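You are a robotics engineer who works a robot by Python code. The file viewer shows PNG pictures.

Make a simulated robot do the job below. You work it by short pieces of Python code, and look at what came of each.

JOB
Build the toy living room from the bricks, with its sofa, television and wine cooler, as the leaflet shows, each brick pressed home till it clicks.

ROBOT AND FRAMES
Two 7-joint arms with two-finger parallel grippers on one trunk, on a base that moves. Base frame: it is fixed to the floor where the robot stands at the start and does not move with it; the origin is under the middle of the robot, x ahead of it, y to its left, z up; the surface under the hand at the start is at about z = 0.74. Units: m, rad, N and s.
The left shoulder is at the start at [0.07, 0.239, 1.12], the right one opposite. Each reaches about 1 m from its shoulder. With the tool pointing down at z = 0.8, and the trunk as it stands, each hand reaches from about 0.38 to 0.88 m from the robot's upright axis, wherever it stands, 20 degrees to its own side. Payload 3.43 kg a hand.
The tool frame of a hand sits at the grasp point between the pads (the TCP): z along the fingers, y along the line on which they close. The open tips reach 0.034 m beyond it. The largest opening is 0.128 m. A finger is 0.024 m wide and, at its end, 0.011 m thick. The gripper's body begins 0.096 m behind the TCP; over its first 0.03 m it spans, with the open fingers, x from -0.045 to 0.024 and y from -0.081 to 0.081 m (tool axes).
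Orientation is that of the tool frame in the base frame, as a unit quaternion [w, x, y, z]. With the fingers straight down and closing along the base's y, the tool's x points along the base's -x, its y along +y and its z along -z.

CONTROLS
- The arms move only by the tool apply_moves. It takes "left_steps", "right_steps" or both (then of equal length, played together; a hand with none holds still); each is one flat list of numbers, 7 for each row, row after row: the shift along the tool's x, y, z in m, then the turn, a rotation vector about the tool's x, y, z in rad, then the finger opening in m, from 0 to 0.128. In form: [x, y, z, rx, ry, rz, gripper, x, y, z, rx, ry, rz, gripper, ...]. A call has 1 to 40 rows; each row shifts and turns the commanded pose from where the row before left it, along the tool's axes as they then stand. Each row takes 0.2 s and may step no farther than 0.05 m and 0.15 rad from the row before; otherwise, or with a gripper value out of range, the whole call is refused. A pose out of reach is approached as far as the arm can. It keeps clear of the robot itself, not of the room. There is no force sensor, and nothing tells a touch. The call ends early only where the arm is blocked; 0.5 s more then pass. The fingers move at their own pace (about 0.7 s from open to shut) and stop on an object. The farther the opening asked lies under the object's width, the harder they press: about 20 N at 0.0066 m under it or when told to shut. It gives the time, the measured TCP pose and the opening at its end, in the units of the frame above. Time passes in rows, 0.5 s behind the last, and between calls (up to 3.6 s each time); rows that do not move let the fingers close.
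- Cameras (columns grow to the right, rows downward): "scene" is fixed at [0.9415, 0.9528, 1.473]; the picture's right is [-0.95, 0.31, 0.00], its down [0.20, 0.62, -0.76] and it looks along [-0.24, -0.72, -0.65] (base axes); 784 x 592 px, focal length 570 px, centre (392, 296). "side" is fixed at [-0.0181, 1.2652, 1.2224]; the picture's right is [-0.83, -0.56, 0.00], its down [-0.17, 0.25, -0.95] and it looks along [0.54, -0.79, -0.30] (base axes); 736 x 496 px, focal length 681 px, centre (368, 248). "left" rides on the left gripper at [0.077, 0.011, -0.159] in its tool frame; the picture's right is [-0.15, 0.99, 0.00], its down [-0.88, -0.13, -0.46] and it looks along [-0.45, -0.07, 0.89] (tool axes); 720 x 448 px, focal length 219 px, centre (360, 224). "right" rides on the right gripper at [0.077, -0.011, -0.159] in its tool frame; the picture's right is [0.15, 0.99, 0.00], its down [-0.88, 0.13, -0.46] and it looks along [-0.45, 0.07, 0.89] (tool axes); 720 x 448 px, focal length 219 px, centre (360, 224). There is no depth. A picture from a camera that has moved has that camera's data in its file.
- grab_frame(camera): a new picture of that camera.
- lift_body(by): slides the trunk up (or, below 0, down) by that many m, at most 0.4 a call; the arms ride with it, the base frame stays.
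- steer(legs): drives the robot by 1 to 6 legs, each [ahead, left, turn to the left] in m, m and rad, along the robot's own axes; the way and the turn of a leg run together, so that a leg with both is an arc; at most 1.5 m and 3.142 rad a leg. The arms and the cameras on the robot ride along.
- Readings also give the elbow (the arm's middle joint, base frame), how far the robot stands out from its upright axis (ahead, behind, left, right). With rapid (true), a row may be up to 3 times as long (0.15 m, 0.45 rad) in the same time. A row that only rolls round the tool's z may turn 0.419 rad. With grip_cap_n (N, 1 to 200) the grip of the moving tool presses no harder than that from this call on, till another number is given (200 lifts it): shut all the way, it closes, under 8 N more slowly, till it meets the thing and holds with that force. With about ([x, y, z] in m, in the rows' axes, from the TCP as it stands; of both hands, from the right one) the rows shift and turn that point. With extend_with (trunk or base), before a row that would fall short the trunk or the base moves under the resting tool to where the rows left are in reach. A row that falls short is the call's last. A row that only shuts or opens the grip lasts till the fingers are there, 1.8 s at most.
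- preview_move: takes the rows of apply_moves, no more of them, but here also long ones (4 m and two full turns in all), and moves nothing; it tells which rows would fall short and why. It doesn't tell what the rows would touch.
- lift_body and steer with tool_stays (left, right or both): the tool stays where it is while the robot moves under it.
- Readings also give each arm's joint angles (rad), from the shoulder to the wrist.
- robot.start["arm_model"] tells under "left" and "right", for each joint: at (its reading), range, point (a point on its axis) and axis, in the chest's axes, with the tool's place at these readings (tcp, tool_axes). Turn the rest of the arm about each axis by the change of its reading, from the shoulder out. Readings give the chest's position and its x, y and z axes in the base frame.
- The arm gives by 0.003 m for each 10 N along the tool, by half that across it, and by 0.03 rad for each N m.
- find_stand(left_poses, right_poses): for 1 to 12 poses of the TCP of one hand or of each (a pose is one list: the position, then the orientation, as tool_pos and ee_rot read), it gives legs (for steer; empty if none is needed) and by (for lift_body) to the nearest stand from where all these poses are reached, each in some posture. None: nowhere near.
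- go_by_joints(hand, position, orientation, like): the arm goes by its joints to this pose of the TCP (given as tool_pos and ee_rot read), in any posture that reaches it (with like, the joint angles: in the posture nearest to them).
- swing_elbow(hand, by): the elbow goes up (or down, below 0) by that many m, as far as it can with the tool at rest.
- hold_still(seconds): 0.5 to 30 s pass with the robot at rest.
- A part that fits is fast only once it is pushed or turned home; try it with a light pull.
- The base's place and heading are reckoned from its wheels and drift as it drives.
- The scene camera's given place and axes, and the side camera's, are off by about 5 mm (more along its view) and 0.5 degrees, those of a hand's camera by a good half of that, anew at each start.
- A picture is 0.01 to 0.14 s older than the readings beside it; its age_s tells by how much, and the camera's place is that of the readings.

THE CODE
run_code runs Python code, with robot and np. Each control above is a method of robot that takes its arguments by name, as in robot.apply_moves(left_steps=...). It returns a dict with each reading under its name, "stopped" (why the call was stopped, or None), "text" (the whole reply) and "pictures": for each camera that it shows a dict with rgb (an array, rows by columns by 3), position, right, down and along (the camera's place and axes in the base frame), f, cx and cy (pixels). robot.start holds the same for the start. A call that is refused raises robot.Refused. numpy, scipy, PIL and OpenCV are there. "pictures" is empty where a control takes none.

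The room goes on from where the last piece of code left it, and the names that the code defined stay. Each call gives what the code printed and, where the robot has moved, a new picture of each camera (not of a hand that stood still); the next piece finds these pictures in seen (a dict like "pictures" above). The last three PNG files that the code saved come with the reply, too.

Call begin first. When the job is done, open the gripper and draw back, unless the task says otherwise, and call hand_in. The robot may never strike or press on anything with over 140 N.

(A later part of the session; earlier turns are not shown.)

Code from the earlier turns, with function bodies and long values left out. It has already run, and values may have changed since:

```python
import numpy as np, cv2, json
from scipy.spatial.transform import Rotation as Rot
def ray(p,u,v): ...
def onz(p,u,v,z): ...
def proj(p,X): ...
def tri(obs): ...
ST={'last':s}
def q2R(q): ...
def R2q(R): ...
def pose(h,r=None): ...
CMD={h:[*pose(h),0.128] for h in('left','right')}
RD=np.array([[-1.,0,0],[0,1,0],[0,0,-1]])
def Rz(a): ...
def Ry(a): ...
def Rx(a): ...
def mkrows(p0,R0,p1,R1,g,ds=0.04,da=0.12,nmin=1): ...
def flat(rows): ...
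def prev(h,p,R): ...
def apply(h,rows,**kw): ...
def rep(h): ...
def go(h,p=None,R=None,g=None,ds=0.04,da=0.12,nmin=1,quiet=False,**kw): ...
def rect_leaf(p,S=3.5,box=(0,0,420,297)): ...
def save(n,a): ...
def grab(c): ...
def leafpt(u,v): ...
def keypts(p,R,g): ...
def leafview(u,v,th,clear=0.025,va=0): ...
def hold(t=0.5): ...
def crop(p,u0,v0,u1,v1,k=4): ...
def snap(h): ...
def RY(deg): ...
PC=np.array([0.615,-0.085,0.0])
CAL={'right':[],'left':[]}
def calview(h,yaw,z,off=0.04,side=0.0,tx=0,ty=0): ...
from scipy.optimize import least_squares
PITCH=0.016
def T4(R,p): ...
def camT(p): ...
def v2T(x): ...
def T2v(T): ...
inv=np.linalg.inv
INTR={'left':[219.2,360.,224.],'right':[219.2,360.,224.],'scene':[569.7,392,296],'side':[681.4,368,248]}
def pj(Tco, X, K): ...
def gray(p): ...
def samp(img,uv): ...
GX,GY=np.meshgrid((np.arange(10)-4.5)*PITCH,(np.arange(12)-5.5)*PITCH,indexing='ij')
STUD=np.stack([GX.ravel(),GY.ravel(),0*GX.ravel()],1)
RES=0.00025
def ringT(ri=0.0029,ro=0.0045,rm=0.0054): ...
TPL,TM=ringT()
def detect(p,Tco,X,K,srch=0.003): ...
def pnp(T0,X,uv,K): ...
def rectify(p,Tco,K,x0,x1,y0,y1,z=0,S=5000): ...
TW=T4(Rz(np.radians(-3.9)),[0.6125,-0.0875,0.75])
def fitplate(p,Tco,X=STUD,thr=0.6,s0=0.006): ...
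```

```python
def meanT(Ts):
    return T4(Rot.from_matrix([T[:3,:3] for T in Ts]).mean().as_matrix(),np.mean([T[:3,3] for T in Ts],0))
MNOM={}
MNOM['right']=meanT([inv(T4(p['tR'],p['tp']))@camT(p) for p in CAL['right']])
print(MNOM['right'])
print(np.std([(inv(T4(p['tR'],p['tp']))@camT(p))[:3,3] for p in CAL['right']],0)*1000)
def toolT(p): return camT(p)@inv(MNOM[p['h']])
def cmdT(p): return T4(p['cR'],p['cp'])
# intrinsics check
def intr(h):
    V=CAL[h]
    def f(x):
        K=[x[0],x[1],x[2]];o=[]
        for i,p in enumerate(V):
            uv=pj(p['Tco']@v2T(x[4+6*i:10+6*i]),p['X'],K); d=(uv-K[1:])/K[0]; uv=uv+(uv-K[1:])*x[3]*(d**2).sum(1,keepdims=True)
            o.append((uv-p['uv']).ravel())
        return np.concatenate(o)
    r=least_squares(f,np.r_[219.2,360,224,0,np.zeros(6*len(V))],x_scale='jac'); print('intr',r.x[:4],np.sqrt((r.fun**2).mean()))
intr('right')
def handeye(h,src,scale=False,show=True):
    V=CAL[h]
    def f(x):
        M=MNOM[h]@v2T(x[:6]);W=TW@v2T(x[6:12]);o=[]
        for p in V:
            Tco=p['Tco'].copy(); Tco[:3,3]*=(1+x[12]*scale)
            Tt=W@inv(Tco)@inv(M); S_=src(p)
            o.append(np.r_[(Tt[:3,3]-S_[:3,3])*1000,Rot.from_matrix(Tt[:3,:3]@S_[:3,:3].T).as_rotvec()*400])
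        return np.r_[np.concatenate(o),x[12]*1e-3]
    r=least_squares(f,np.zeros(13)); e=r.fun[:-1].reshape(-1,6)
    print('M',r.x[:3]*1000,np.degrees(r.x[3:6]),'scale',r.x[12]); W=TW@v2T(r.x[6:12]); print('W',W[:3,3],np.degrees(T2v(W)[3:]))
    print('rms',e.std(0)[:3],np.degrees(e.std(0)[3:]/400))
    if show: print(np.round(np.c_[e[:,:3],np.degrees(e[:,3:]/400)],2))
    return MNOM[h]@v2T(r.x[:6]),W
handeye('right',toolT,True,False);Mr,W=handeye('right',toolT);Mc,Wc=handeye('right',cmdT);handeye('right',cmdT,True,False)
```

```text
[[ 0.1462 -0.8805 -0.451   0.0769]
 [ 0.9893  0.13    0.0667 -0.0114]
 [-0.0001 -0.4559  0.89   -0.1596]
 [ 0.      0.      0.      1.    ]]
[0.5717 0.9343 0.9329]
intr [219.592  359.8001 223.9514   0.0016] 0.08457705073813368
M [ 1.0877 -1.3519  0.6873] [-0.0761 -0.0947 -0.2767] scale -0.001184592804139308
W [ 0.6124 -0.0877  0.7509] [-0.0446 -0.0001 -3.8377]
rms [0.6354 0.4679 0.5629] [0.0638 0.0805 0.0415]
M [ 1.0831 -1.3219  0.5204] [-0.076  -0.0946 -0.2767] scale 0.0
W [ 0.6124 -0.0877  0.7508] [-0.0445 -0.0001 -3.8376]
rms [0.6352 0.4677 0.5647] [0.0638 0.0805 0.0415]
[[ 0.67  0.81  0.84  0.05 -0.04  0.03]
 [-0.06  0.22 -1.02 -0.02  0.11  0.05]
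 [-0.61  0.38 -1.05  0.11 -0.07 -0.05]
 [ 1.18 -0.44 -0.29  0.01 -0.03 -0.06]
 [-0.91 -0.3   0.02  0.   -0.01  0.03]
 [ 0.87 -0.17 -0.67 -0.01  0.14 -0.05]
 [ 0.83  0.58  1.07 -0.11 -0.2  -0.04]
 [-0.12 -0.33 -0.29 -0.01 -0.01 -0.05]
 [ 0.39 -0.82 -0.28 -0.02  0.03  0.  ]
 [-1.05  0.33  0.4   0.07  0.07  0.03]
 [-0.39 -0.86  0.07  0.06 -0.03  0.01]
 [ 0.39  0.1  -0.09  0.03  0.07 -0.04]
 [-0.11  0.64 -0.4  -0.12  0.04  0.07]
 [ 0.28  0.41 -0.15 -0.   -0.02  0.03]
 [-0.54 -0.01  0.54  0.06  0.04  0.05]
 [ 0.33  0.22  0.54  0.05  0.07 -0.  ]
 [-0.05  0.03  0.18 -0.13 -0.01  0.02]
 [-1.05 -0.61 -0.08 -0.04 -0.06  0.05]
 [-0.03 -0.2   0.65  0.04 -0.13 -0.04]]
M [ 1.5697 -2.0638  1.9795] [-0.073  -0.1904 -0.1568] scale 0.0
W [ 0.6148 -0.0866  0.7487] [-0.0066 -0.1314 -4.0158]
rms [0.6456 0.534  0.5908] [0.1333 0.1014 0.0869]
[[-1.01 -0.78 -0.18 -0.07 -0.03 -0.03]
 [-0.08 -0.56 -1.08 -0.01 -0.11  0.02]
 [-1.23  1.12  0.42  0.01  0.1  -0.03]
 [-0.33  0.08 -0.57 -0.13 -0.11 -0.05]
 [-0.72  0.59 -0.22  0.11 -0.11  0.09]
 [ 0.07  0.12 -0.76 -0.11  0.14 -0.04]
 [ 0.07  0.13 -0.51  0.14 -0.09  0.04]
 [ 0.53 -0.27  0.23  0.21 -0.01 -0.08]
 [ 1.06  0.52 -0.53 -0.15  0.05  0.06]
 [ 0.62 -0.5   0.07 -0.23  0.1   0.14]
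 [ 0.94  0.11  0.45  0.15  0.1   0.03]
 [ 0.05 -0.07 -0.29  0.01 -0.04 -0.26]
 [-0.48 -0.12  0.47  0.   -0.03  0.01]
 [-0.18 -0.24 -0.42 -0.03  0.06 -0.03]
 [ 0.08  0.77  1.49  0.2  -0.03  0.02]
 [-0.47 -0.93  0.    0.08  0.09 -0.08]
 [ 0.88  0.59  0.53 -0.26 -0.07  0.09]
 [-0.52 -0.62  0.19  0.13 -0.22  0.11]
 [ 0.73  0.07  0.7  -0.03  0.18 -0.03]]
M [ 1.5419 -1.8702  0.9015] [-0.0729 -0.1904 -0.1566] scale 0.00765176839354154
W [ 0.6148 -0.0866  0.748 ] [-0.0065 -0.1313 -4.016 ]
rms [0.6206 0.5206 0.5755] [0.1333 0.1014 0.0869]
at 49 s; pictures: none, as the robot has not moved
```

```python
go('right',[0.55,-0.2,0.92],RY(-90))
go('right',[0.5,-0.42,0.98],RY(0))
go('left',[0.62,0.05,0.92],RD)
for a in [(0,0.81),(0,0.81,0.0),(0,0.81,0.08),(0,0.81,0.04,0.04),(0,0.88),(0,0.82,0.02,0,0,25),(0,0.82,0.02,0,0,-10),(0,0.83,0.04,0,15,0),(0,0.83,0.04,0,-15,0),(45,0.81),(90,0.81,0.0),(0,0.82),(-45,0.81),(-90,0.81),(-90,0.81,0,0.03),(-90,0.88),(-90,0.82,0.02,0,0,30),(-135,0.81),(-180,0.81)]:
    calview('left',*a)
print(ST['last']['text'])
```

```text
right pos [ 0.5481 -0.2007  0.9212] err mm [-1.9 -0.7  1.2] rot err deg [ 0.08  0.08 -0.  ] grip 0.1281
right pos [ 0.4976 -0.421   0.9802] err mm [-2.4 -1.   0.2] rot err deg [-0.    0.23 -0.11] grip 0.1281
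left pos [0.6183 0.046  0.9207] err mm [-1.7 -4.   0.7] rot err deg [0.   0.11 0.11] grip 0.128
left pos [ 0.6529 -0.0853  0.812 ] err mm [-2.1 -0.3  2. ] rot err deg [0.11 0.23 0.11] grip 0.128
left pos [ 0.614  -0.0862  0.8107] err mm [-1.  -1.2  0.7] rot err deg [ 0.11 -0.11  0.23] grip 0.128
left pos [ 0.6925 -0.085   0.8119] err mm [-2.5  0.   1.9] rot err deg [0.   0.34 0.23] grip 0.128
left pos [ 0.6522 -0.0456  0.811 ] err mm [-2.8 -0.6  1. ] rot err deg [0.11 0.   0.11] grip 0.128
left pos [ 0.656  -0.0872  0.8803] err mm [ 1.  -2.2  0.3] rot err deg [0.11 0.11 0.11] grip 0.128
left pos [ 0.6345 -0.0869  0.8206] err mm [-0.5 -1.9  0.6] rot err deg [0.14 0.18 0.09] grip 0.128
left pos [ 0.6338 -0.0873  0.8214] err mm [-1.2 -2.3  1.4] rot err deg [ 0.13  0.13 -0.22] grip 0.128
left pos [ 0.6528 -0.0874  0.8311] err mm [-2.2 -2.4  1.1] rot err deg [ 0.18 -0.01 -0.11] grip 0.128
left pos [ 0.6544 -0.0864  0.8323] err mm [-0.6 -1.4  2.3] rot err deg [ 0.17 -0.13  0.1 ] grip 0.128
left pos [ 0.6429 -0.0585  0.8099] err mm [-0.4 -1.8 -0.1] rot err deg [ 0.15 -0.06 -0.23] grip 0.128
left pos [ 0.6133 -0.0864  0.8114] err mm [-1.7 -1.4  1.4] rot err deg [0.24 0.08 0.16] grip 0.128
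left pos [ 0.6526 -0.0871  0.8201] err mm [-2.4 -2.1  0.1] rot err deg [0.23 0.11 0.11] grip 0.128
left pos [ 0.6421 -0.1156  0.8094] err mm [-1.2 -2.3 -0.6] rot err deg [ 0.34  0.23 -0.03] grip 0.128
left pos [ 0.6135 -0.1284  0.8099] err mm [-1.5 -3.4 -0.1] rot err deg [0.24 0.08 0.  ] grip 0.128
left pos [ 0.6447 -0.0873  0.8095] err mm [-0.3 -2.3 -0.5] rot err deg [0.41 0.08 0.16] grip 0.128
left pos [ 0.6128 -0.1252  0.8814] err mm [-2.2 -0.2  1.4] rot err deg [ 0.24 -0.08  0.32] grip 0.128
left pos [ 0.6144 -0.1059  0.8211] err mm [-0.6 -0.9  1.1] rot err deg [ 0.1   0.26 -0.02] grip 0.128
left pos [ 0.5857 -0.1145  0.8099] err mm [-1.  -1.2 -0.1] rot err deg [0.02 0.26 0.03] grip 0.128
left pos [ 0.574  -0.0871  0.8096] err mm [-1.  -2.1 -0.4] rot err deg [0.34 0.11 0.  ] grip 0.128
t: 89.1
left_tool_pos: [0.574, -0.0871, 0.8096]
left_ee_rot: [-0.003, 1.0, 0.0, -0.001]
left_gripper_width: 0.128
left_joint angles: [1.477, 0.084, -1.63, 1.529, 1.477, -1.504, -1.691]
left_elbow: [0.4992, 0.2423, 1.0747]
right_tool_pos: [0.4984, -0.4215, 0.9803]
right_ee_rot: [-0.001, 0.001, 1.0, 0.0]
right_gripper_width: 0.1281
right_joint angles: [1.567, 1.22, -1.272, 2.014, -1.447, 1.836, -2.332]
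right_elbow: [0.2466, -0.6301, 1.1283]
left joints allow a turn about the tool's z of: [1.222, -4.887]
trunk travel left (down, up): [-0.601, 0.339]
robot x, y, heading: [0.0017, -0.0008, -0.0]
stands out: [0.675, 0.299, 0.311, 0.712]
chest position: [0.0037, -0.0031, 1.117]
chest axes: [[1.0, 0.0, -0.004], [0.0, 1.0, 0.002], [0.004, -0.002, 1.0]]
at 89 s; pictures: scene, right, left, side
```

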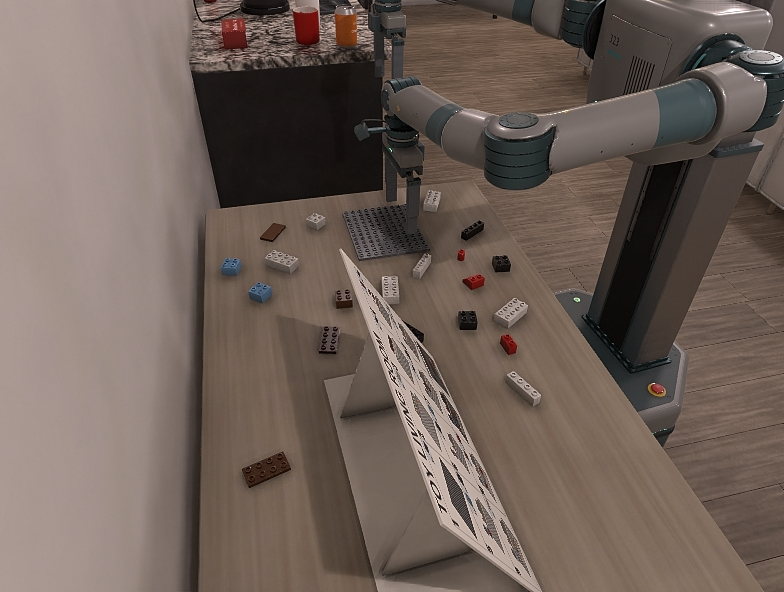

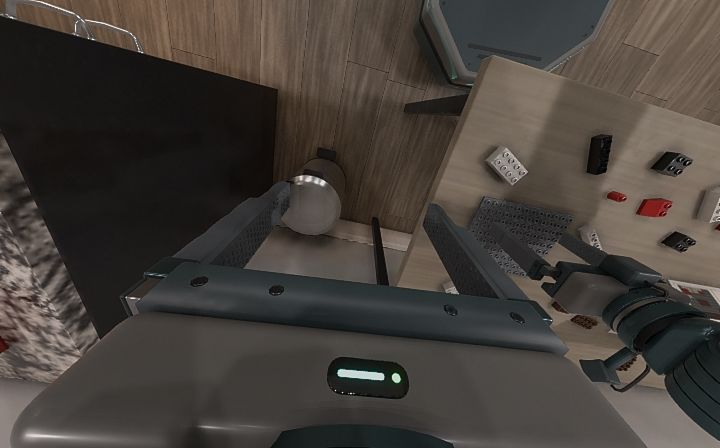

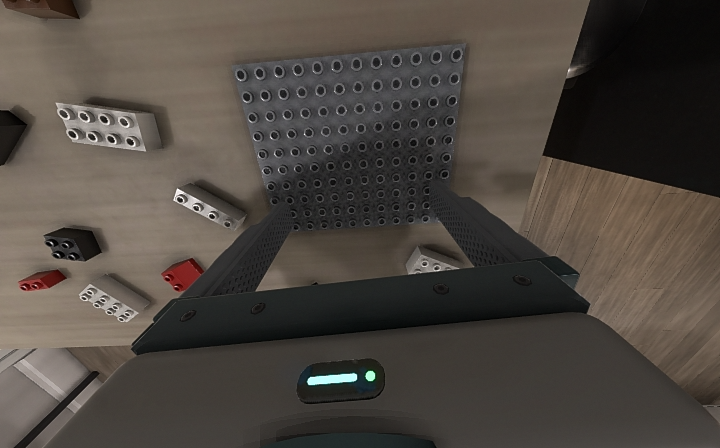

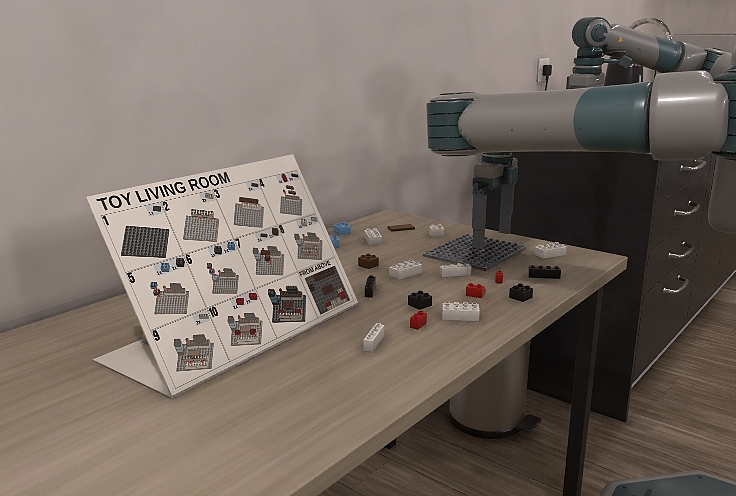

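```python
TW=W.copy()
for p in CAL['left']:
    Tco,n,e=fitplate(p,inv(camT(p))@TW,s0=0.007)
    Tw=camT(p)@Tco
    print(n,round(e,3),Tw[:3,3]*1000,np.degrees(T2v(Tw)[3:]))
MNOM['left']=meanT([inv(T4(p['tR'],p['tp']))@camT(p) for p in CAL['left']])
print(MNOM['left'])
intr('left')
handeye('left',toolT,True,False);Ml,Wl=handeye('left',toolT,show=False);Mlc,Wlc=handeye('left',cmdT,show=False)
tpT=lambda p:T4(toolT(p)[:3,:3],p['tp'])
print('using tool pos reading');a=handeye('left',tpT,show=False);b=handeye('right',tpT,show=False)
avgT=lambda p:T4(toolT(p)[:3,:3],(p['tp']+toolT(p)[:3,3])/2)
print('avg');Ml,Wl=handeye('left',avgT,show=False);Mr,Wr=handeye('right',avgT,show=False)
print(Ml,Mr)
```

```text
113 0.083 [611.0895 -87.9298 753.8201] [-0.2441 -0.5236 -4.0737]
113 0.093 [611.565  -89.0031 752.4824] [-0.1995 -0.5243 -4.0532]
109 0.086 [611.3242 -88.3368 752.981 ] [-0.1354 -0.4795 -4.108 ]
113 0.092 [610.1995 -89.3258 753.9522] [-0.1897 -0.3314 -4.0846]
119 0.1 [611.6276 -87.858  754.1782] [-0.229  -0.5081 -4.1358]
114 0.089 [614.1266 -89.7591 754.1917] [-0.4356 -0.3915 -4.0221]
114 0.076 [612.0147 -88.0098 752.5017] [-0.1    -0.4735 -4.1282]
114 0.106 [612.173  -89.0602 753.1884] [-0.383  -0.5883 -4.0406]
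115 0.084 [611.6444 -89.1493 752.3401] [-0.1415 -0.278  -4.0968]
118 0.089 [613.2024 -89.9901 751.9222] [ 0.1187 -0.6054 -4.2231]
118 0.104 [614.6602 -89.2598 754.4072] [ 0.4942 -0.247  -4.0981]
115 0.085 [611.3951 -88.631  753.8567] [-0.1503 -0.5405 -4.1947]
118 0.093 [610.848  -87.5032 753.9984] [-0.3945 -0.0803 -4.1802]
118 0.095 [611.2576 -86.4518 753.4685] [-0.3627  0.1193 -4.1774]
112 0.095 [611.2052 -86.0139 753.0114] [-0.486   0.0059 -4.1277]
120 0.092 [612.9491 -86.2034 754.2443] [-0.5268  0.218  -4.1366]
110 0.075 [611.4383 -88.0658 753.6479] [-0.2793  0.3305 -3.9917]
118 0.086 [613.7192 -87.4957 752.7741] [-0.2397  0.3884 -4.2321]
115 0.068 [613.2112 -87.2975 753.3272] [ 0.1688  0.2979 -4.0985]
[[-0.1462 -0.8806 -0.4508  0.0765]
 [ 0.9892 -0.1298 -0.0674  0.0109]
 [ 0.0008 -0.4558  0.8901 -0.159 ]
 [ 0.      0.      0.      1.    ]]
intr [220.1515 359.9327 224.1788   0.0018] 0.08902902229089676
M [0.1238 1.3482 3.1713] [ 0.4207  0.3904 -0.4441] scale 0.002816068554405872
W [ 0.6129 -0.0879  0.7502] [-0.0145 -0.0691 -3.5591]
rms [0.6924 0.6023 0.6371] [0.0758 0.0728 0.0562]
M [0.1018 1.2791 3.5825] [ 0.4206  0.3904 -0.4442] scale 0.0
W [ 0.6129 -0.0879  0.7504] [-0.0146 -0.0692 -3.559 ]
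rms [0.6814 0.5942 0.6618] [0.0758 0.0728 0.0562]
M [0.6716 0.7416 3.8273] [ 0.4281  0.2475 -0.265 ] scale 0.0
W [ 0.6138 -0.0858  0.7492] [-0.2125 -0.1402 -3.8455]
rms [0.7562 0.5702 0.5904] [0.1342 0.1599 0.1225]
using tool pos reading
M [0.264  1.0533 3.2046] [ 0.4201  0.3792 -0.4129] scale 0.0
W [ 0.6125 -0.0873  0.7507] [-0.0106 -0.0728 -3.5927]
rms [0.4328 0.5393 0.7169] [0.0762 0.0719 0.0562]
M [ 1.5116 -1.4046  0.3989] [-0.0715 -0.1866 -0.1006] scale 0.0
W [ 0.6124 -0.0872  0.7509] [-0.0508  0.0105 -4.0378]
rms [0.545  0.7722 0.5532] [0.0616 0.0806 0.0422]
avg
M [0.1829 1.1661 3.3937] [ 0.4203  0.3848 -0.4286] scale 0.0
W [ 0.6127 -0.0876  0.7505] [-0.0126 -0.071  -3.5758]
rms [0.4302 0.3817 0.4749] [0.0759 0.0723 0.0562]
M [ 1.2974 -1.3641  0.4613] [-0.0738 -0.1406 -0.1887] scale 0.0
W [ 0.6124 -0.0875  0.7508] [-0.0477  0.0052 -3.9377]
rms [0.4693 0.5116 0.332 ] [0.062  0.0801 0.0418]
[[-0.1366 -0.8849 -0.4453  0.0739]
 [ 0.9906 -0.1229 -0.0598  0.0107]
 [-0.0018 -0.4493  0.8934 -0.1566]
 [ 0.      0.      0.      1.    ]] [[ 0.1479 -0.8794 -0.4525  0.0781]
 [ 0.989   0.1332  0.0645 -0.0102]
 [ 0.0036 -0.4571  0.8894 -0.1586]
 [ 0.      0.      0.      1.    ]]
at 89 s; pictures: none, as the robot has not moved
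```

```python
def joint():
    def f(x):
        Wd=TW@v2T(x[12:18]);o=[]
        for k,h in enumerate(('left','right')):
            M=MNOM[h]@v2T(x[6*k:6*k+6])
            for p in CAL[h]:
                Tt=Wd@inv(p['Tco'])@inv(M);S_=avgT(p)
                o.append(np.r_[(Tt[:3,3]-S_[:3,3])/0.00045,Rot.from_matrix(Tt[:3,:3]@S_[:3,:3].T).as_rotvec()/0.0012])
            o.append(np.r_[x[6*k:6*k+3]/0.003,x[6*k+3:6*k+6]/0.005])
        return np.concatenate(o)
    r=least_squares(f,np.zeros(18)); C=inv(r.jac.T@r.jac); print(r.x*1000,np.sqrt(np.diag(C))*1000,r.fun.std())
    return {'left':MNOM['left']@v2T(r.x[:6]),'right':MNOM['right']@v2T(r.x[6:12])},TW@v2T(r.x[12:])
HE,TW=joint(); print(TW[:3,3],np.degrees(T2v(TW)[3:]))
TW=T4(Rz(T2v(TW)[5]),TW[:3,3])
def camW(p): return avgT(p)@HE[p['h']]
def zoomat(p,Tco,X,r=45,k=6):
    c=pj(Tco,np.array(X,float),INTR[p['h']]); u0,v0=int(c[0])-r,int(c[1])-r
    pad=cv2.copyMakeBorder(p['rgb'],200,200,200,200,cv2.BORDER_CONSTANT)
    a=pad[v0+200:v0+200+2*r,u0+200:u0+200+2*r]
    return cv2.resize(a,None,fx=k,fy=k,interpolation=cv2.INTER_CUBIC),u0,v0
ims=[]
for p in [CAL['left'][-1],CAL['left'][13],CAL['left'][3],CAL['right'][-1],CAL['right'][13],CAL['right'][-2]]:
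    ims.append(zoomat(p,inv(camW(p)),[0.63,0.11,0.755],80,3)[0])
save('a.png',np.vstack([np.hstack(ims[:3]),np.hstack(ims[3:])]))
```

```text
[ 0.3486  1.2436  3.2352  7.5709  5.1544 -4.7965  1.1122 -1.3958  0.5993 -1.592  -0.7677 -5.9997  0.1178  0.226  -0.0925  0.2858 -0.5733  1.4609] [0.1321 0.2305 0.4316 0.3039 0.5486 1.0409 0.1358 0.2393 0.4311 0.3098 0.5734 1.0379 0.0906 0.0912 0.469  0.236  0.2372 1.1236] 0.994928157745859
[ 0.6125 -0.0875  0.7507] [-0.0293 -0.0334 -3.7539]
Traceback (most recent call last):
  File "code17", line 24, in <module>
    ims.append(zoomat(p,inv(camW(p)),[0.63,0.11,0.755],80,3)[0])
               ~~~~~~^^^^^^^^^^^^^^^^^^^^^^^^^^^^^^^^^^^^^^^
  File "code17", line 21, in zoomat
    return cv2.resize(a,None,fx=k,fy=k,interpolation=cv2.INTER_CUBIC),u0,v0
           ~~~~~~~~~~^^^^^^^^^^^^^^^^^^^^^^^^^^^^^^^^^^^^^^^^^^^^^^^^
cv2.error: OpenCV(4.12.0) /io/opencv/modules/imgproc/src/resize.cpp:4208: error: (-215:Assertion failed) !ssize.empty() in function 'resize'
at 89 s; pictures: none, as the robot has not moved
```

```python
def zoomat(p,Tco,X,r=45,k=6):
    c=pj(Tco,np.array(X,float),INTR[p['h']]); u0,v0=round(c[0])-r,round(c[1])-r
    U,V=np.meshgrid(u0+(np.arange(2*r*k)+.5)/k,v0+(np.arange(2*r*k)+.5)/k)
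    return samp(p['rgb'],np.stack([U,V],-1)),u0,v0
go('left',[0.58,0.0,0.84],RY(-90))
SV=[]
for pos,yaw in [([0.62,0.06,0.82],-90),([0.66,0.09,0.82],0),([0.55,0.1,0.82],0),([0.55,0.28,0.82],0),([0.52,0.4,0.82],0)]:
    go('left',pos,RY(yaw),quiet=True); SV.append(snap('left'))
ims=[zoomat(SV[0],inv(camW(SV[0])),[0.63,0.1,0.755],90,4)[0],zoomat(SV[1],inv(camW(SV[1])),[0.63,0.1,0.755],90,4)[0],zoomat(SV[2],inv(camW(SV[2])),[0.47,0.1,0.755],90,4)[0],zoomat(SV[3],inv(camW(SV[3])),[0.52,0.29,0.755],90,4)[0]]
save('a.png',np.vstack([np.hstack(ims[:2]),np.hstack(ims[2:])]))
```

```text
left pos [ 0.5791 -0.0028  0.8399] err mm [-0.9 -2.8 -0.1] rot err deg [ 0. -0.  0.] grip 0.128
at 101 s; pictures: scene, left, side, a.png
```

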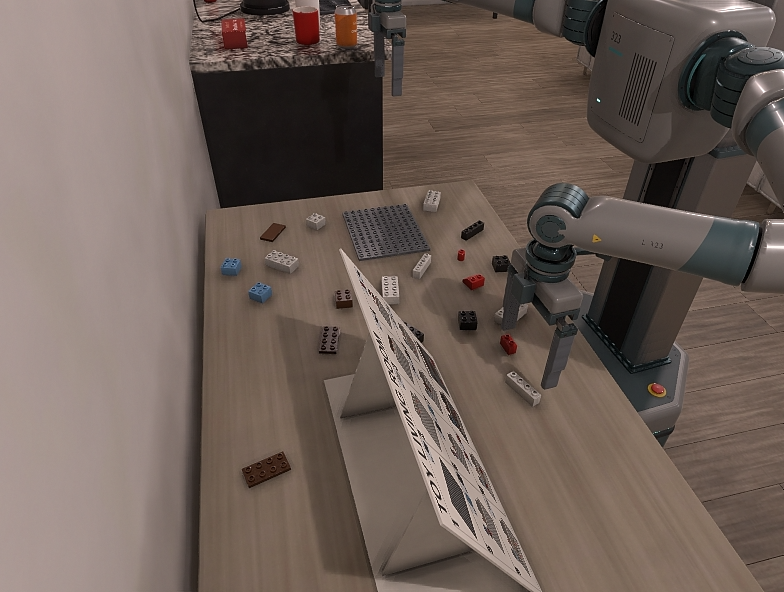

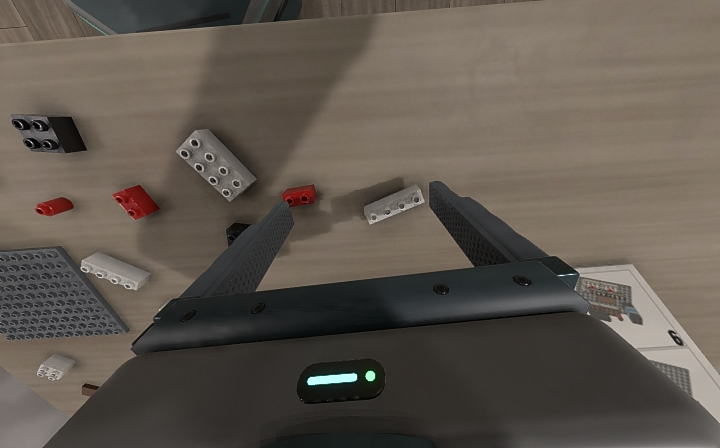

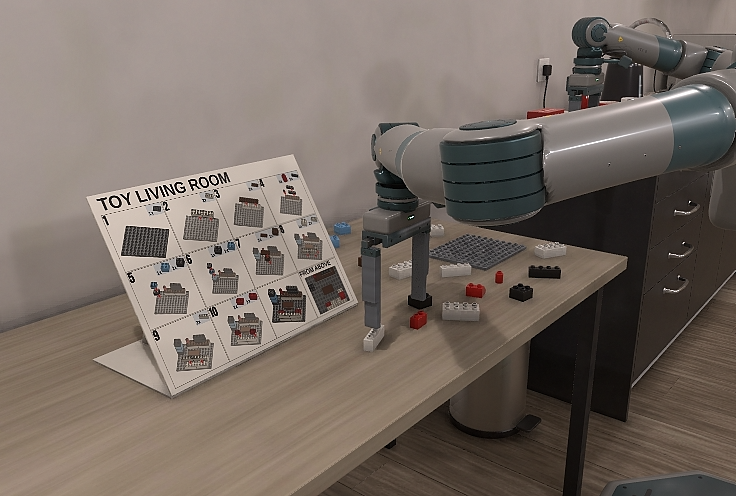

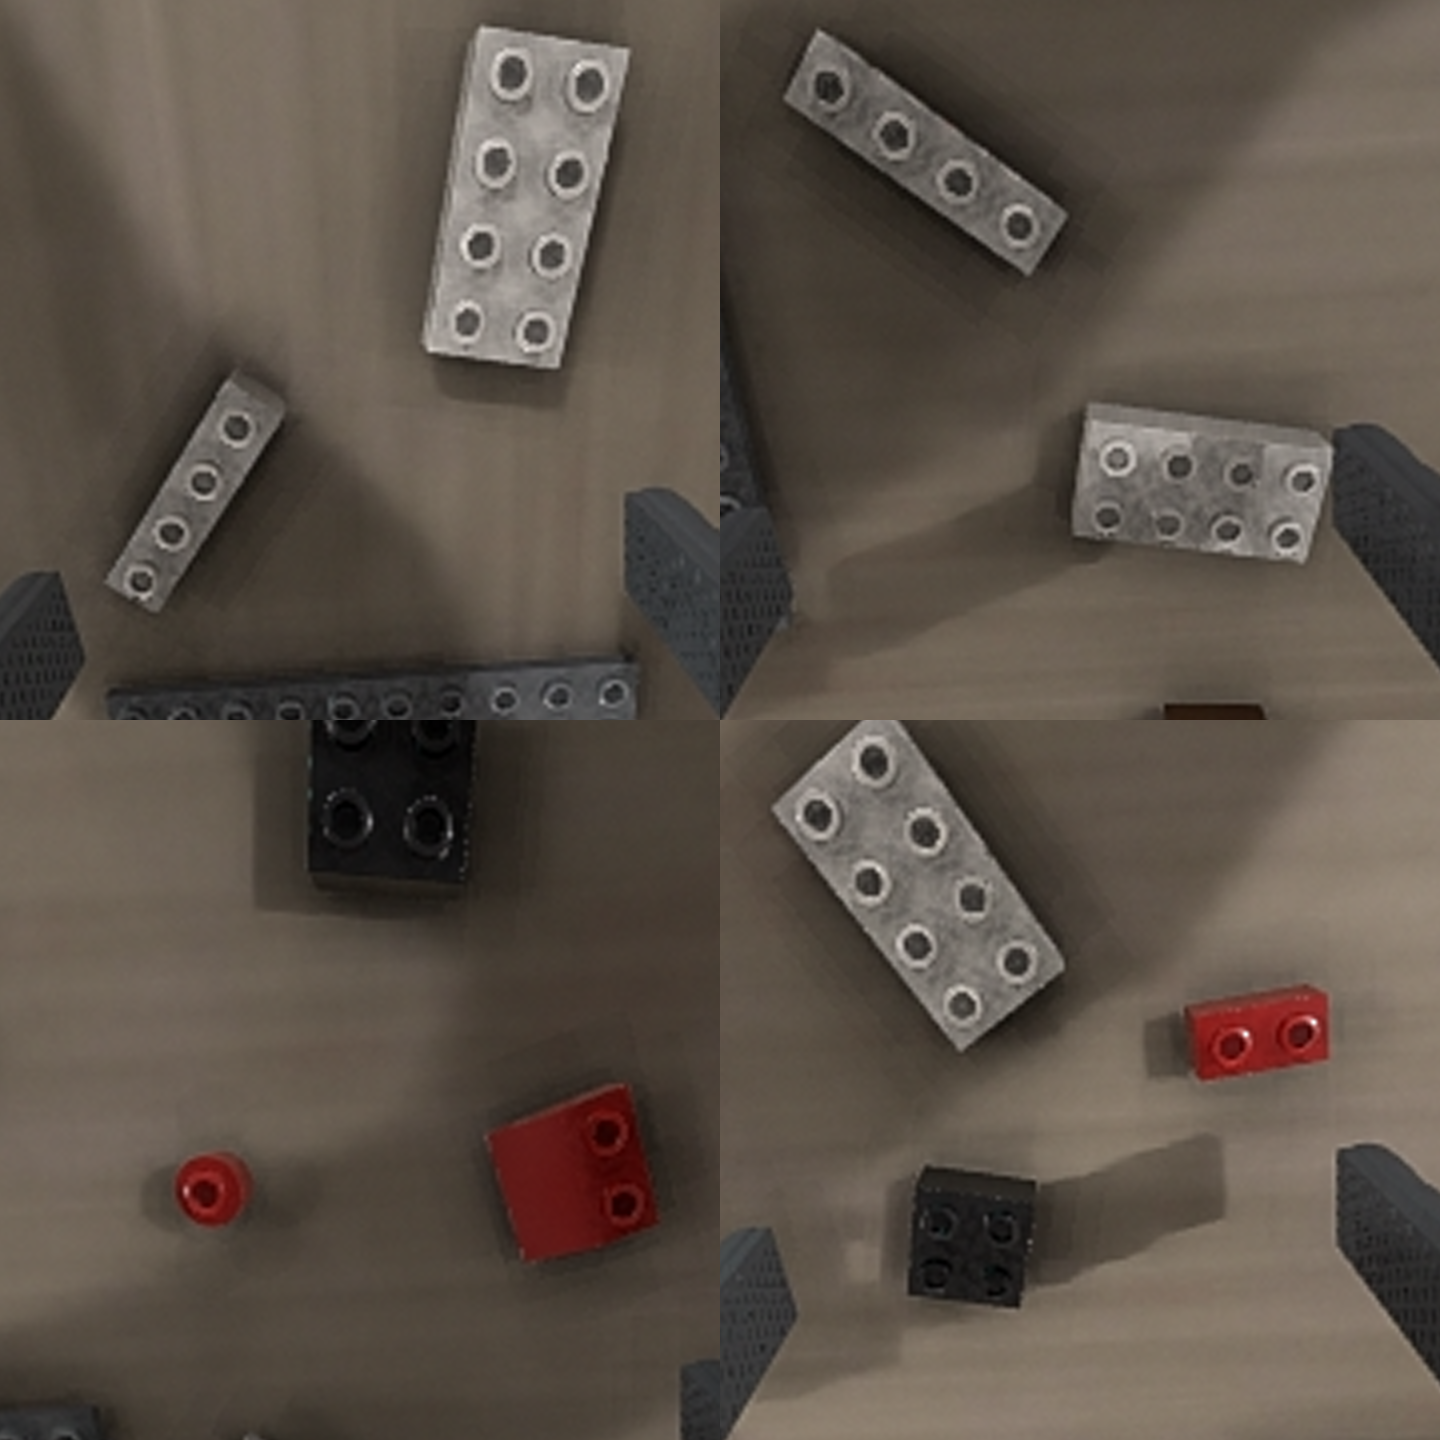

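```python
DIM=dict(H=0.0192,HP=0.0064,HS=0.0045,gap=0.0002,lip=0.0034)
def model(kind,H=None,gap=None,HS=None):
    # kind: (type,nx,ny); origin bottom centre
    t,nx,ny=kind; gap=DIM['gap'] if gap is None else gap; HS=DIM['HS'] if HS is None else HS
    H=H or (DIM['HP'] if t in('plate','tile') else DIM['H'])
    a,b=(nx*PITCH-gap)/2,(ny*PITCH-gap)/2
    st=np.array([[(i-(nx-1)/2)*PITCH,(j-(ny-1)/2)*PITCH,H+HS] for i in range(nx) for j in range(ny)])
    if t=='slope':   # studs on the -x row, slope falls toward +x
        prof=[(-a,0),(a,0),(a,DIM['lip']),(0,H),(-a,H)]; st=st[st[:,0]<0]
    else: prof=[(-a,0),(a,0),(a,H),(-a,H)]
    if t=='tile': st=np.zeros((0,3))
    n=len(prof); V=np.array([[x,y,z] for y in(-b,b) for x,z in prof])
    F=[list(range(n)),list(range(n,2*n))]+[[i,(i+1)%n,(i+1)%n+n,i+n] for i in range(n)]
    if t=='round':
        n=24; an=np.arange(n)*2*np.pi/n; V=np.array([[a*np.cos(q),a*np.sin(q),z] for z in(0,H) for q in an])
        F=[list(range(n)),list(range(n,2*n))]+[[i,(i+1)%n,(i+1)%n+n,i+n] for i in range(n)]
    c=V.mean(0);N=[];E={}
    for k,f in enumerate(F):
        nn=np.cross(V[f[1]]-V[f[0]],V[f[2]]-V[f[0]]);nn/=np.linalg.norm(nn)
        if nn@(V[f[0]]-c)<0:nn=-nn
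        N.append(nn)
        for i in range(len(f)): E.setdefault(tuple(sorted((f[i],f[(i+1)%len(f)]))),[]).append(k)
    return dict(V=V,F=F,N=np.array(N),E=E,st=st,H=H,HS=HS,t=t,a=a,b=b)
def feat(p):
    if 'feat' not in p:
        f=np.sqrt(p['rgb'].astype(np.float32)+4)*10; g=f.mean(2,keepdims=True); p['feat']=(g+2.0*(f-g)).astype(np.float32)
    return p['feat']
def vis_edges(m,Tco):
    o=inv(Tco)[:3,3]; fr=[m['N'][k]@(o-m['V'][f[0]])/np.linalg.norm(o-m['V'][f[0]]) for k,f in enumerate(m['F'])]
    out=[]
    for (i,j),(k,l) in m['E'].items():
        if fr[k]<=0 and fr[l]<=0: continue
        sil=not(fr[k]>0 and fr[l]>0)
        if not sil and (m['N'][k]@m['N'][l]>0.9 or min(fr[k],fr[l])<0.08): continue
        out.append((i,j,sil))
    return out
def hullmask(uv,shape,dil=1.0,k=1):
    mk=np.zeros(shape,np.uint8); cv2.fillConvexPoly(mk,np.round((cv2.convexHull(uv.astype(np.float32))-0.5)*16).astype(np.int32),1,shift=4)
    d=int(round(dil)); return cv2.dilate(mk,np.ones((2*d+1,2*d+1),np.uint8))>0 if d else mk>0
def fingermask(p,dil=2):
    g=p['g']; Tct=inv(HE[p['h']]); K=INTR[p['h']]; mk=np.zeros(p['rgb'].shape[:2],bool)
    for sg in(-1,1):
        pts=np.array([[x,sg*y,z] for x in(-.0125,.0125) for y,z in[(g/2,.034),(g/2+.011,.034),(g/2+.018,-.005),(g/2+.018,-.09),(g/2,-.09)]])
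        mk|=hullmask(pj(Tct,pts,K),mk.shape,dil)
    pts=np.array([[x,y,z] for x in(-.03,.026) for y in(-.085,.085) for z in(-.093,-.125)])
    mk|=hullmask(pj(Tct,pts,K),mk.shape,dil)
    return mk
AN=np.arange(12)*np.pi/6; CIRC=np.stack([np.cos(AN),np.sin(AN),0*AN],1)
def studmask(m,Tco,K,shape,dil=1):
    mk=np.zeros(shape,bool)
    for s_ in m['st']:
        mk|=hullmask(pj(Tco,np.r_[s_+CIRC*0.0047,s_+CIRC*0.0047-[0,0,m['HS']]],K),shape,dil)
    return mk
def inmask(mk,uv):
    u=np.floor(uv[...,0]).astype(int);v=np.floor(uv[...,1]).astype(int)
    out=(u<3)|(v<3)|(u>mk.shape[1]-4)|(v>mk.shape[0]-4)
    return out|mk[np.clip(v,0,mk.shape[0]-1),np.clip(u,0,mk.shape[1]-1)]
def edge_obs(p,m,Tco,r=3.0,occ=None,seg=4.0,skip=None):
    K=INTR[p['h']]; F_=feat(p); mk=studmask(m,Tco,K,F_.shape[:2])
    if occ is not None: mk=mk|occ
    ts=np.arange(-r-1,r+1.01,0.25); obs=[]
    for i,j,sil in vis_edges(m,Tco):
        if skip and skip(m['V'][i],m['V'][j]): continue
        A,Bq=m['V'][i],m['V'][j]; a,b=pj(Tco,np.array([A,Bq]),K); L=np.linalg.norm(b-a)
        e0=0 if m['t']=='round' else 1.2
        if L<2*e0+1: continue
        d=(b-a)/L; nrm=np.array([-d[1],d[0]]); n=max(1,int(round((L-2*e0)/seg)))
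        for k in range(n):
            lam=(e0+(L-2*e0)*(k+np.linspace(0.1,0.9,5))/n)/L
            X=A+np.outer(lam,Bq-A); c=pj(Tco,X,K); ok=~inmask(mk,c)
            if ok.sum()<3: continue
            c=c[ok]; pr=samp(F_,c[:,None,:]+ts[None,:,None]*nrm).mean(0)
            gr=np.linalg.norm(pr[4:]-pr[:-4],axis=1); tt=ts[2:-2]
            sc=gr*np.exp(-0.5*(tt/r)**2)
            pk=[q for q in range(1,len(gr)-1) if gr[q]>=gr[q-1] and gr[q]>gr[q+1]]
            if not pk: continue
            q=max(pk,key=lambda q:sc[q])
            if gr[q]<5: continue
            t=tt[q]+0.25*0.5*(gr[q-1]-gr[q+1])/(gr[q-1]-2*gr[q]+gr[q+1]-1e-9)
            Xm=X[ok].mean(0); cm=pj(Tco,Xm,K)
            obs.append([i,j,lam[ok].mean(),*(cm+t*nrm),*nrm,min(1,gr[q]/25)*(1 if sil else 0.7)])
    return np.array(obs).reshape(-1,8)
def stud_obs(p,m,Tco,srch=0.002,occ=None,thr=0.6):
    if not len(m['st']): return np.zeros((0,4))
    K=INTR[p['h']]; D=detect(p,Tco,m['st'],K,srch); ok=D[:,4]>thr
    if occ is not None:
        for k,s_ in enumerate(m['st']): ok[k]&=not inmask(occ,pj(Tco,s_+CIRC*0.003,K)).any()
    return np.c_[np.where(ok)[0],D[ok,:2],np.clip((D[ok,4]-0.45)/0.3,0,1)*2]
def resid(m,Tco,K,eo,so):
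    i,j=eo[:,0].astype(int),eo[:,1].astype(int)
    X=m['V'][i]+(m['V'][j]-m['V'][i])*eo[:,2:3]
    r1=((pj(Tco,X,K)-eo[:,3:5])*eo[:,5:7]).sum(1)*eo[:,7]
    r2=((pj(Tco,m['st'][so[:,0].astype(int)],K)-so[:,1:3])*so[:,3:4]).ravel()
    return np.r_[r1,r2]
def overlay(p,items,X,Tc,r=45,k=8):
    im,u0,v0=zoomat(p,Tc,X,r,k); im=np.ascontiguousarray(im); K=INTR[p['h']]
    f=lambda uv:tuple(np.round(((uv-[u0,v0])*k-0.5)*16).astype(int))
    for m,Tco,col in items:
        for i,j,sil in vis_edges(m,Tco):
            a,b=pj(Tco,m['V'][[i,j]],K); cv2.line(im,f(a),f(b),col,1,cv2.LINE_AA,4)
        for s_ in m['st']:
            c=pj(Tco,s_+CIRC*0.0037,K)
            for q in c: cv2.circle(im,f(q),16,col,-1,cv2.LINE_AA,4)
    return im
ZT=0.7398
def planar(x,z=None): return T4(Rz(x[2]),[x[0],x[1],ZT if z is None else z])
m=model(('brick',2,4))
# orthophoto for first guesses
def ortho(p,x0,x1,y0,y1,z,S=3000): return rectify(p,inv(camW(p)),INTR[p['h']],x0,x1,y0,y1,z,S)
save('a.png',ortho(SV[1],0.55,0.8,0.0,0.25,0.7635,4000))
```

```text
at 101 s; pictures: a.png
```

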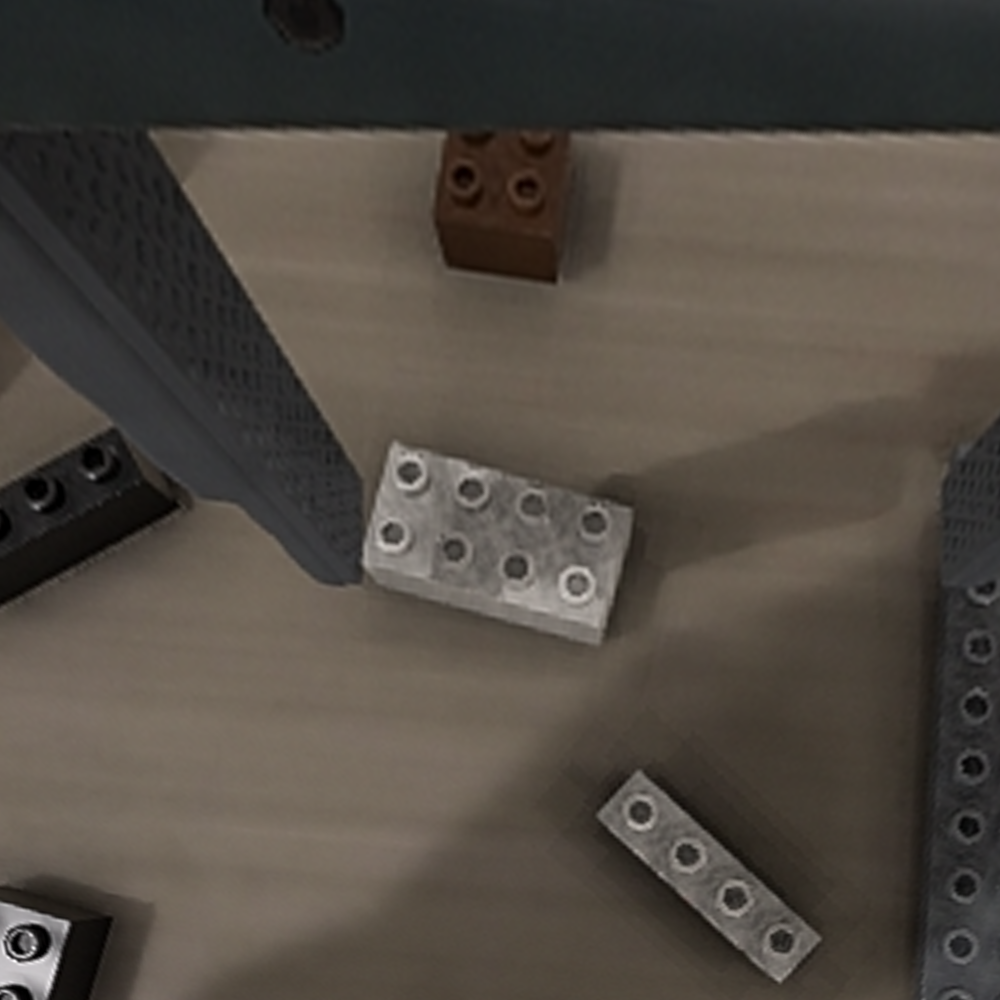

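```python
def dimfit(kind,x0,views,z0=ZT,H0=0.0192,usest=True,fixtop=None):
    x=np.r_[x0,z0,H0,0.0045,0.0002]
    Tc=[p['Tco']@inv(TW) for p in views]; occ=[fingermask(p) for p in views]
    for r in(3,2,1.5):
        m=model(kind,x[4],x[6],x[5]); T=planar(x,x[3])
        O=[(edge_obs(p,m,t@T,r,o),stud_obs(p,m,t@T,0.002,o)) for p,t,o in zip(views,Tc,occ)]
        def f(x):
            m=model(kind,x[4],x[6],x[5]); T=planar(x,x[3])
            return np.concatenate([resid(m,t@T,INTR[p['h']],*o) for p,t,o in zip(views,Tc,O)])
        R_=least_squares(f,x,loss='cauchy',f_scale=0.3,x_scale=[1e-3,1e-3,.02,1e-3,1e-3,1e-3,1e-3]); x=R_.x
    print(kind,x[:2],np.degrees(x[2]),'z0,H,HS,gap',x[3:]*1000,'top',(x[3]+x[4]+x[5])*1000,len(R_.fun),np.median(abs(R_.fun)))
    return x
V=CAL['left']+CAL['right']
x=dimfit(('brick',2,4),[0.668,0.1265,np.radians(-15.1)],V)
x2=dimfit(('brick',1,4),[0.581,0.0723,np.radians(-42.5)],V)
x3=dimfit(('plate',10,12),[*TW[:2,3],T2v(TW)[5]],V[::3],H0=0.0064)
m=model(('brick',2,4),x[4],x[6],x[5]);T=planar(x,x[3])
ims=[overlay(p,[(m,p['Tco']@inv(TW)@T,(0,255,0))],[0,0,0.01],p['Tco']@inv(TW)@T,50,5) for p in[V[3],V[13],V[18],V[22],V[31],V[37]]]
save('a.png',np.vstack([np.hstack(ims[:3]),np.hstack(ims[3:])]))
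```

```text
('brick', 2, 4) [0.6684 0.1266] -15.479508734143531 z0,H,HS,gap [740.4073  18.9014   4.0943   0.29  ] top 763.403055880103 1683 0.10748272990968896
('brick', 1, 4) [0.581 0.072] -42.5013155359061 z0,H,HS,gap [740.2801  18.9207   4.2388   0.4209] top 763.4396128828635 1889 0.07834195579837157
('plate', 10, 12) [ 0.6125 -0.0875] -3.753929718681957 z0,H,HS,gap [-8711.2663  9457.3598     4.6247     0.2158] top 750.7182054779413 4553 0.0897952963767568
at 101 s; pictures: a.png
```

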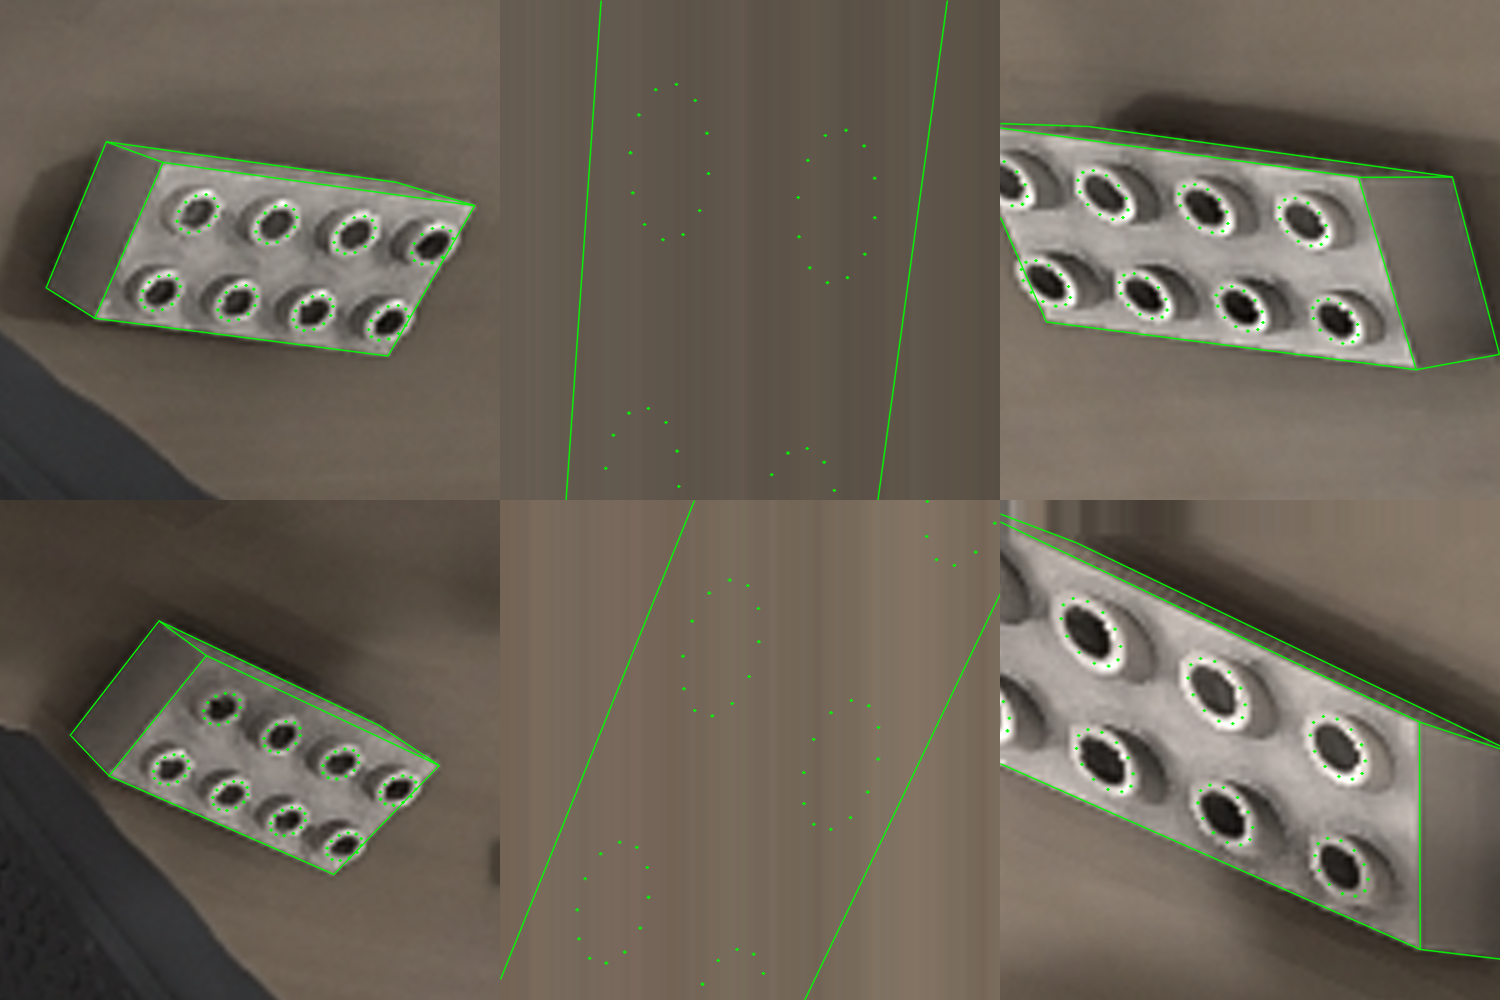

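```python
DIM.update(HS=0.0043,gap=0.0003); ZT=0.7400
pr=grab('right'); ps=grab('scene'); pd=grab('side'); pl=grab('left')
save('a.png',crop(pr,360,0,660,300,4))
print('leg foot',onz(pr,405,108,0.0),'rear leg',onz(pr,375,218,0),'table corner',onz(pr,491,55,0.74),onz(pr,719,121,0.74),onz(pr,396,283,0.74))
for uv in[(421,20),(430,55),(452,82),(470,88),(545,68),(588,40),(610,0)]: print('base',uv,onz(pr,*uv,0.1),onz(pr,*uv,0.25))
print('bin',onz(pr,313,205,0.3))
print('front edge',onz(pl,10,44,0.74),onz(pl,600,3,0.74))
print('col',[onz(ps,*uv,0.25) for uv in[(584,320),(632,373),(672,362)]])
for h,pp in(('right',[0.966,-0.038,0.778]),('left',[0.97,0.46,0.775])):
    print(robot.find_stand(**{h+'_poses':[pp+R2q(RD)]})['text'])
```

```text
leg foot [ 0.374  -0.2292  0.    ] rear leg [ 0.9461 -0.2661  0.    ] table corner [ 0.3184 -0.2514  0.74  ] [0.3465 0.1584 0.74  ] [ 0.7667 -0.2932  0.74  ]
base (421, 20) [ 0.0954 -0.257   0.1   ] [ 0.1423 -0.2821  0.25  ]
base (430, 55) [ 0.1892 -0.1952  0.1   ] [ 0.2226 -0.2292  0.25  ]
base (452, 82) [ 0.2606 -0.0827  0.1   ] [ 0.2837 -0.1329  0.25  ]
base (470, 88) [ 0.2696 -0.0038  0.1   ] [ 0.2914 -0.0654  0.25  ]
base (545, 68) [0.1628 0.2613 0.1   ] [0.2    0.1616 0.25  ]
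base (588, 40) [0.059  0.3747 0.1   ] [0.1111 0.2586 0.25  ]
base (610, 0) [-0.0536  0.3832  0.1   ] [0.0148 0.2658 0.25  ]
bin [ 0.7871 -0.573   0.3   ]
front edge [0.3476 0.1196 0.74  ] [0.3958 0.6129 0.74  ]
col [array([-0.0412, -0.1056,  0.25  ]), array([-0.0484,  0.1297,  0.25  ]), array([-0.185 ,  0.1298,  0.25  ])]
legs: [[0.3, 0.15, 0.0]]
by: 0.0
legs: [[0.3, 0.15, 0.0]]
by: 0.0
at 101 s; pictures: scene, side, a.png
```

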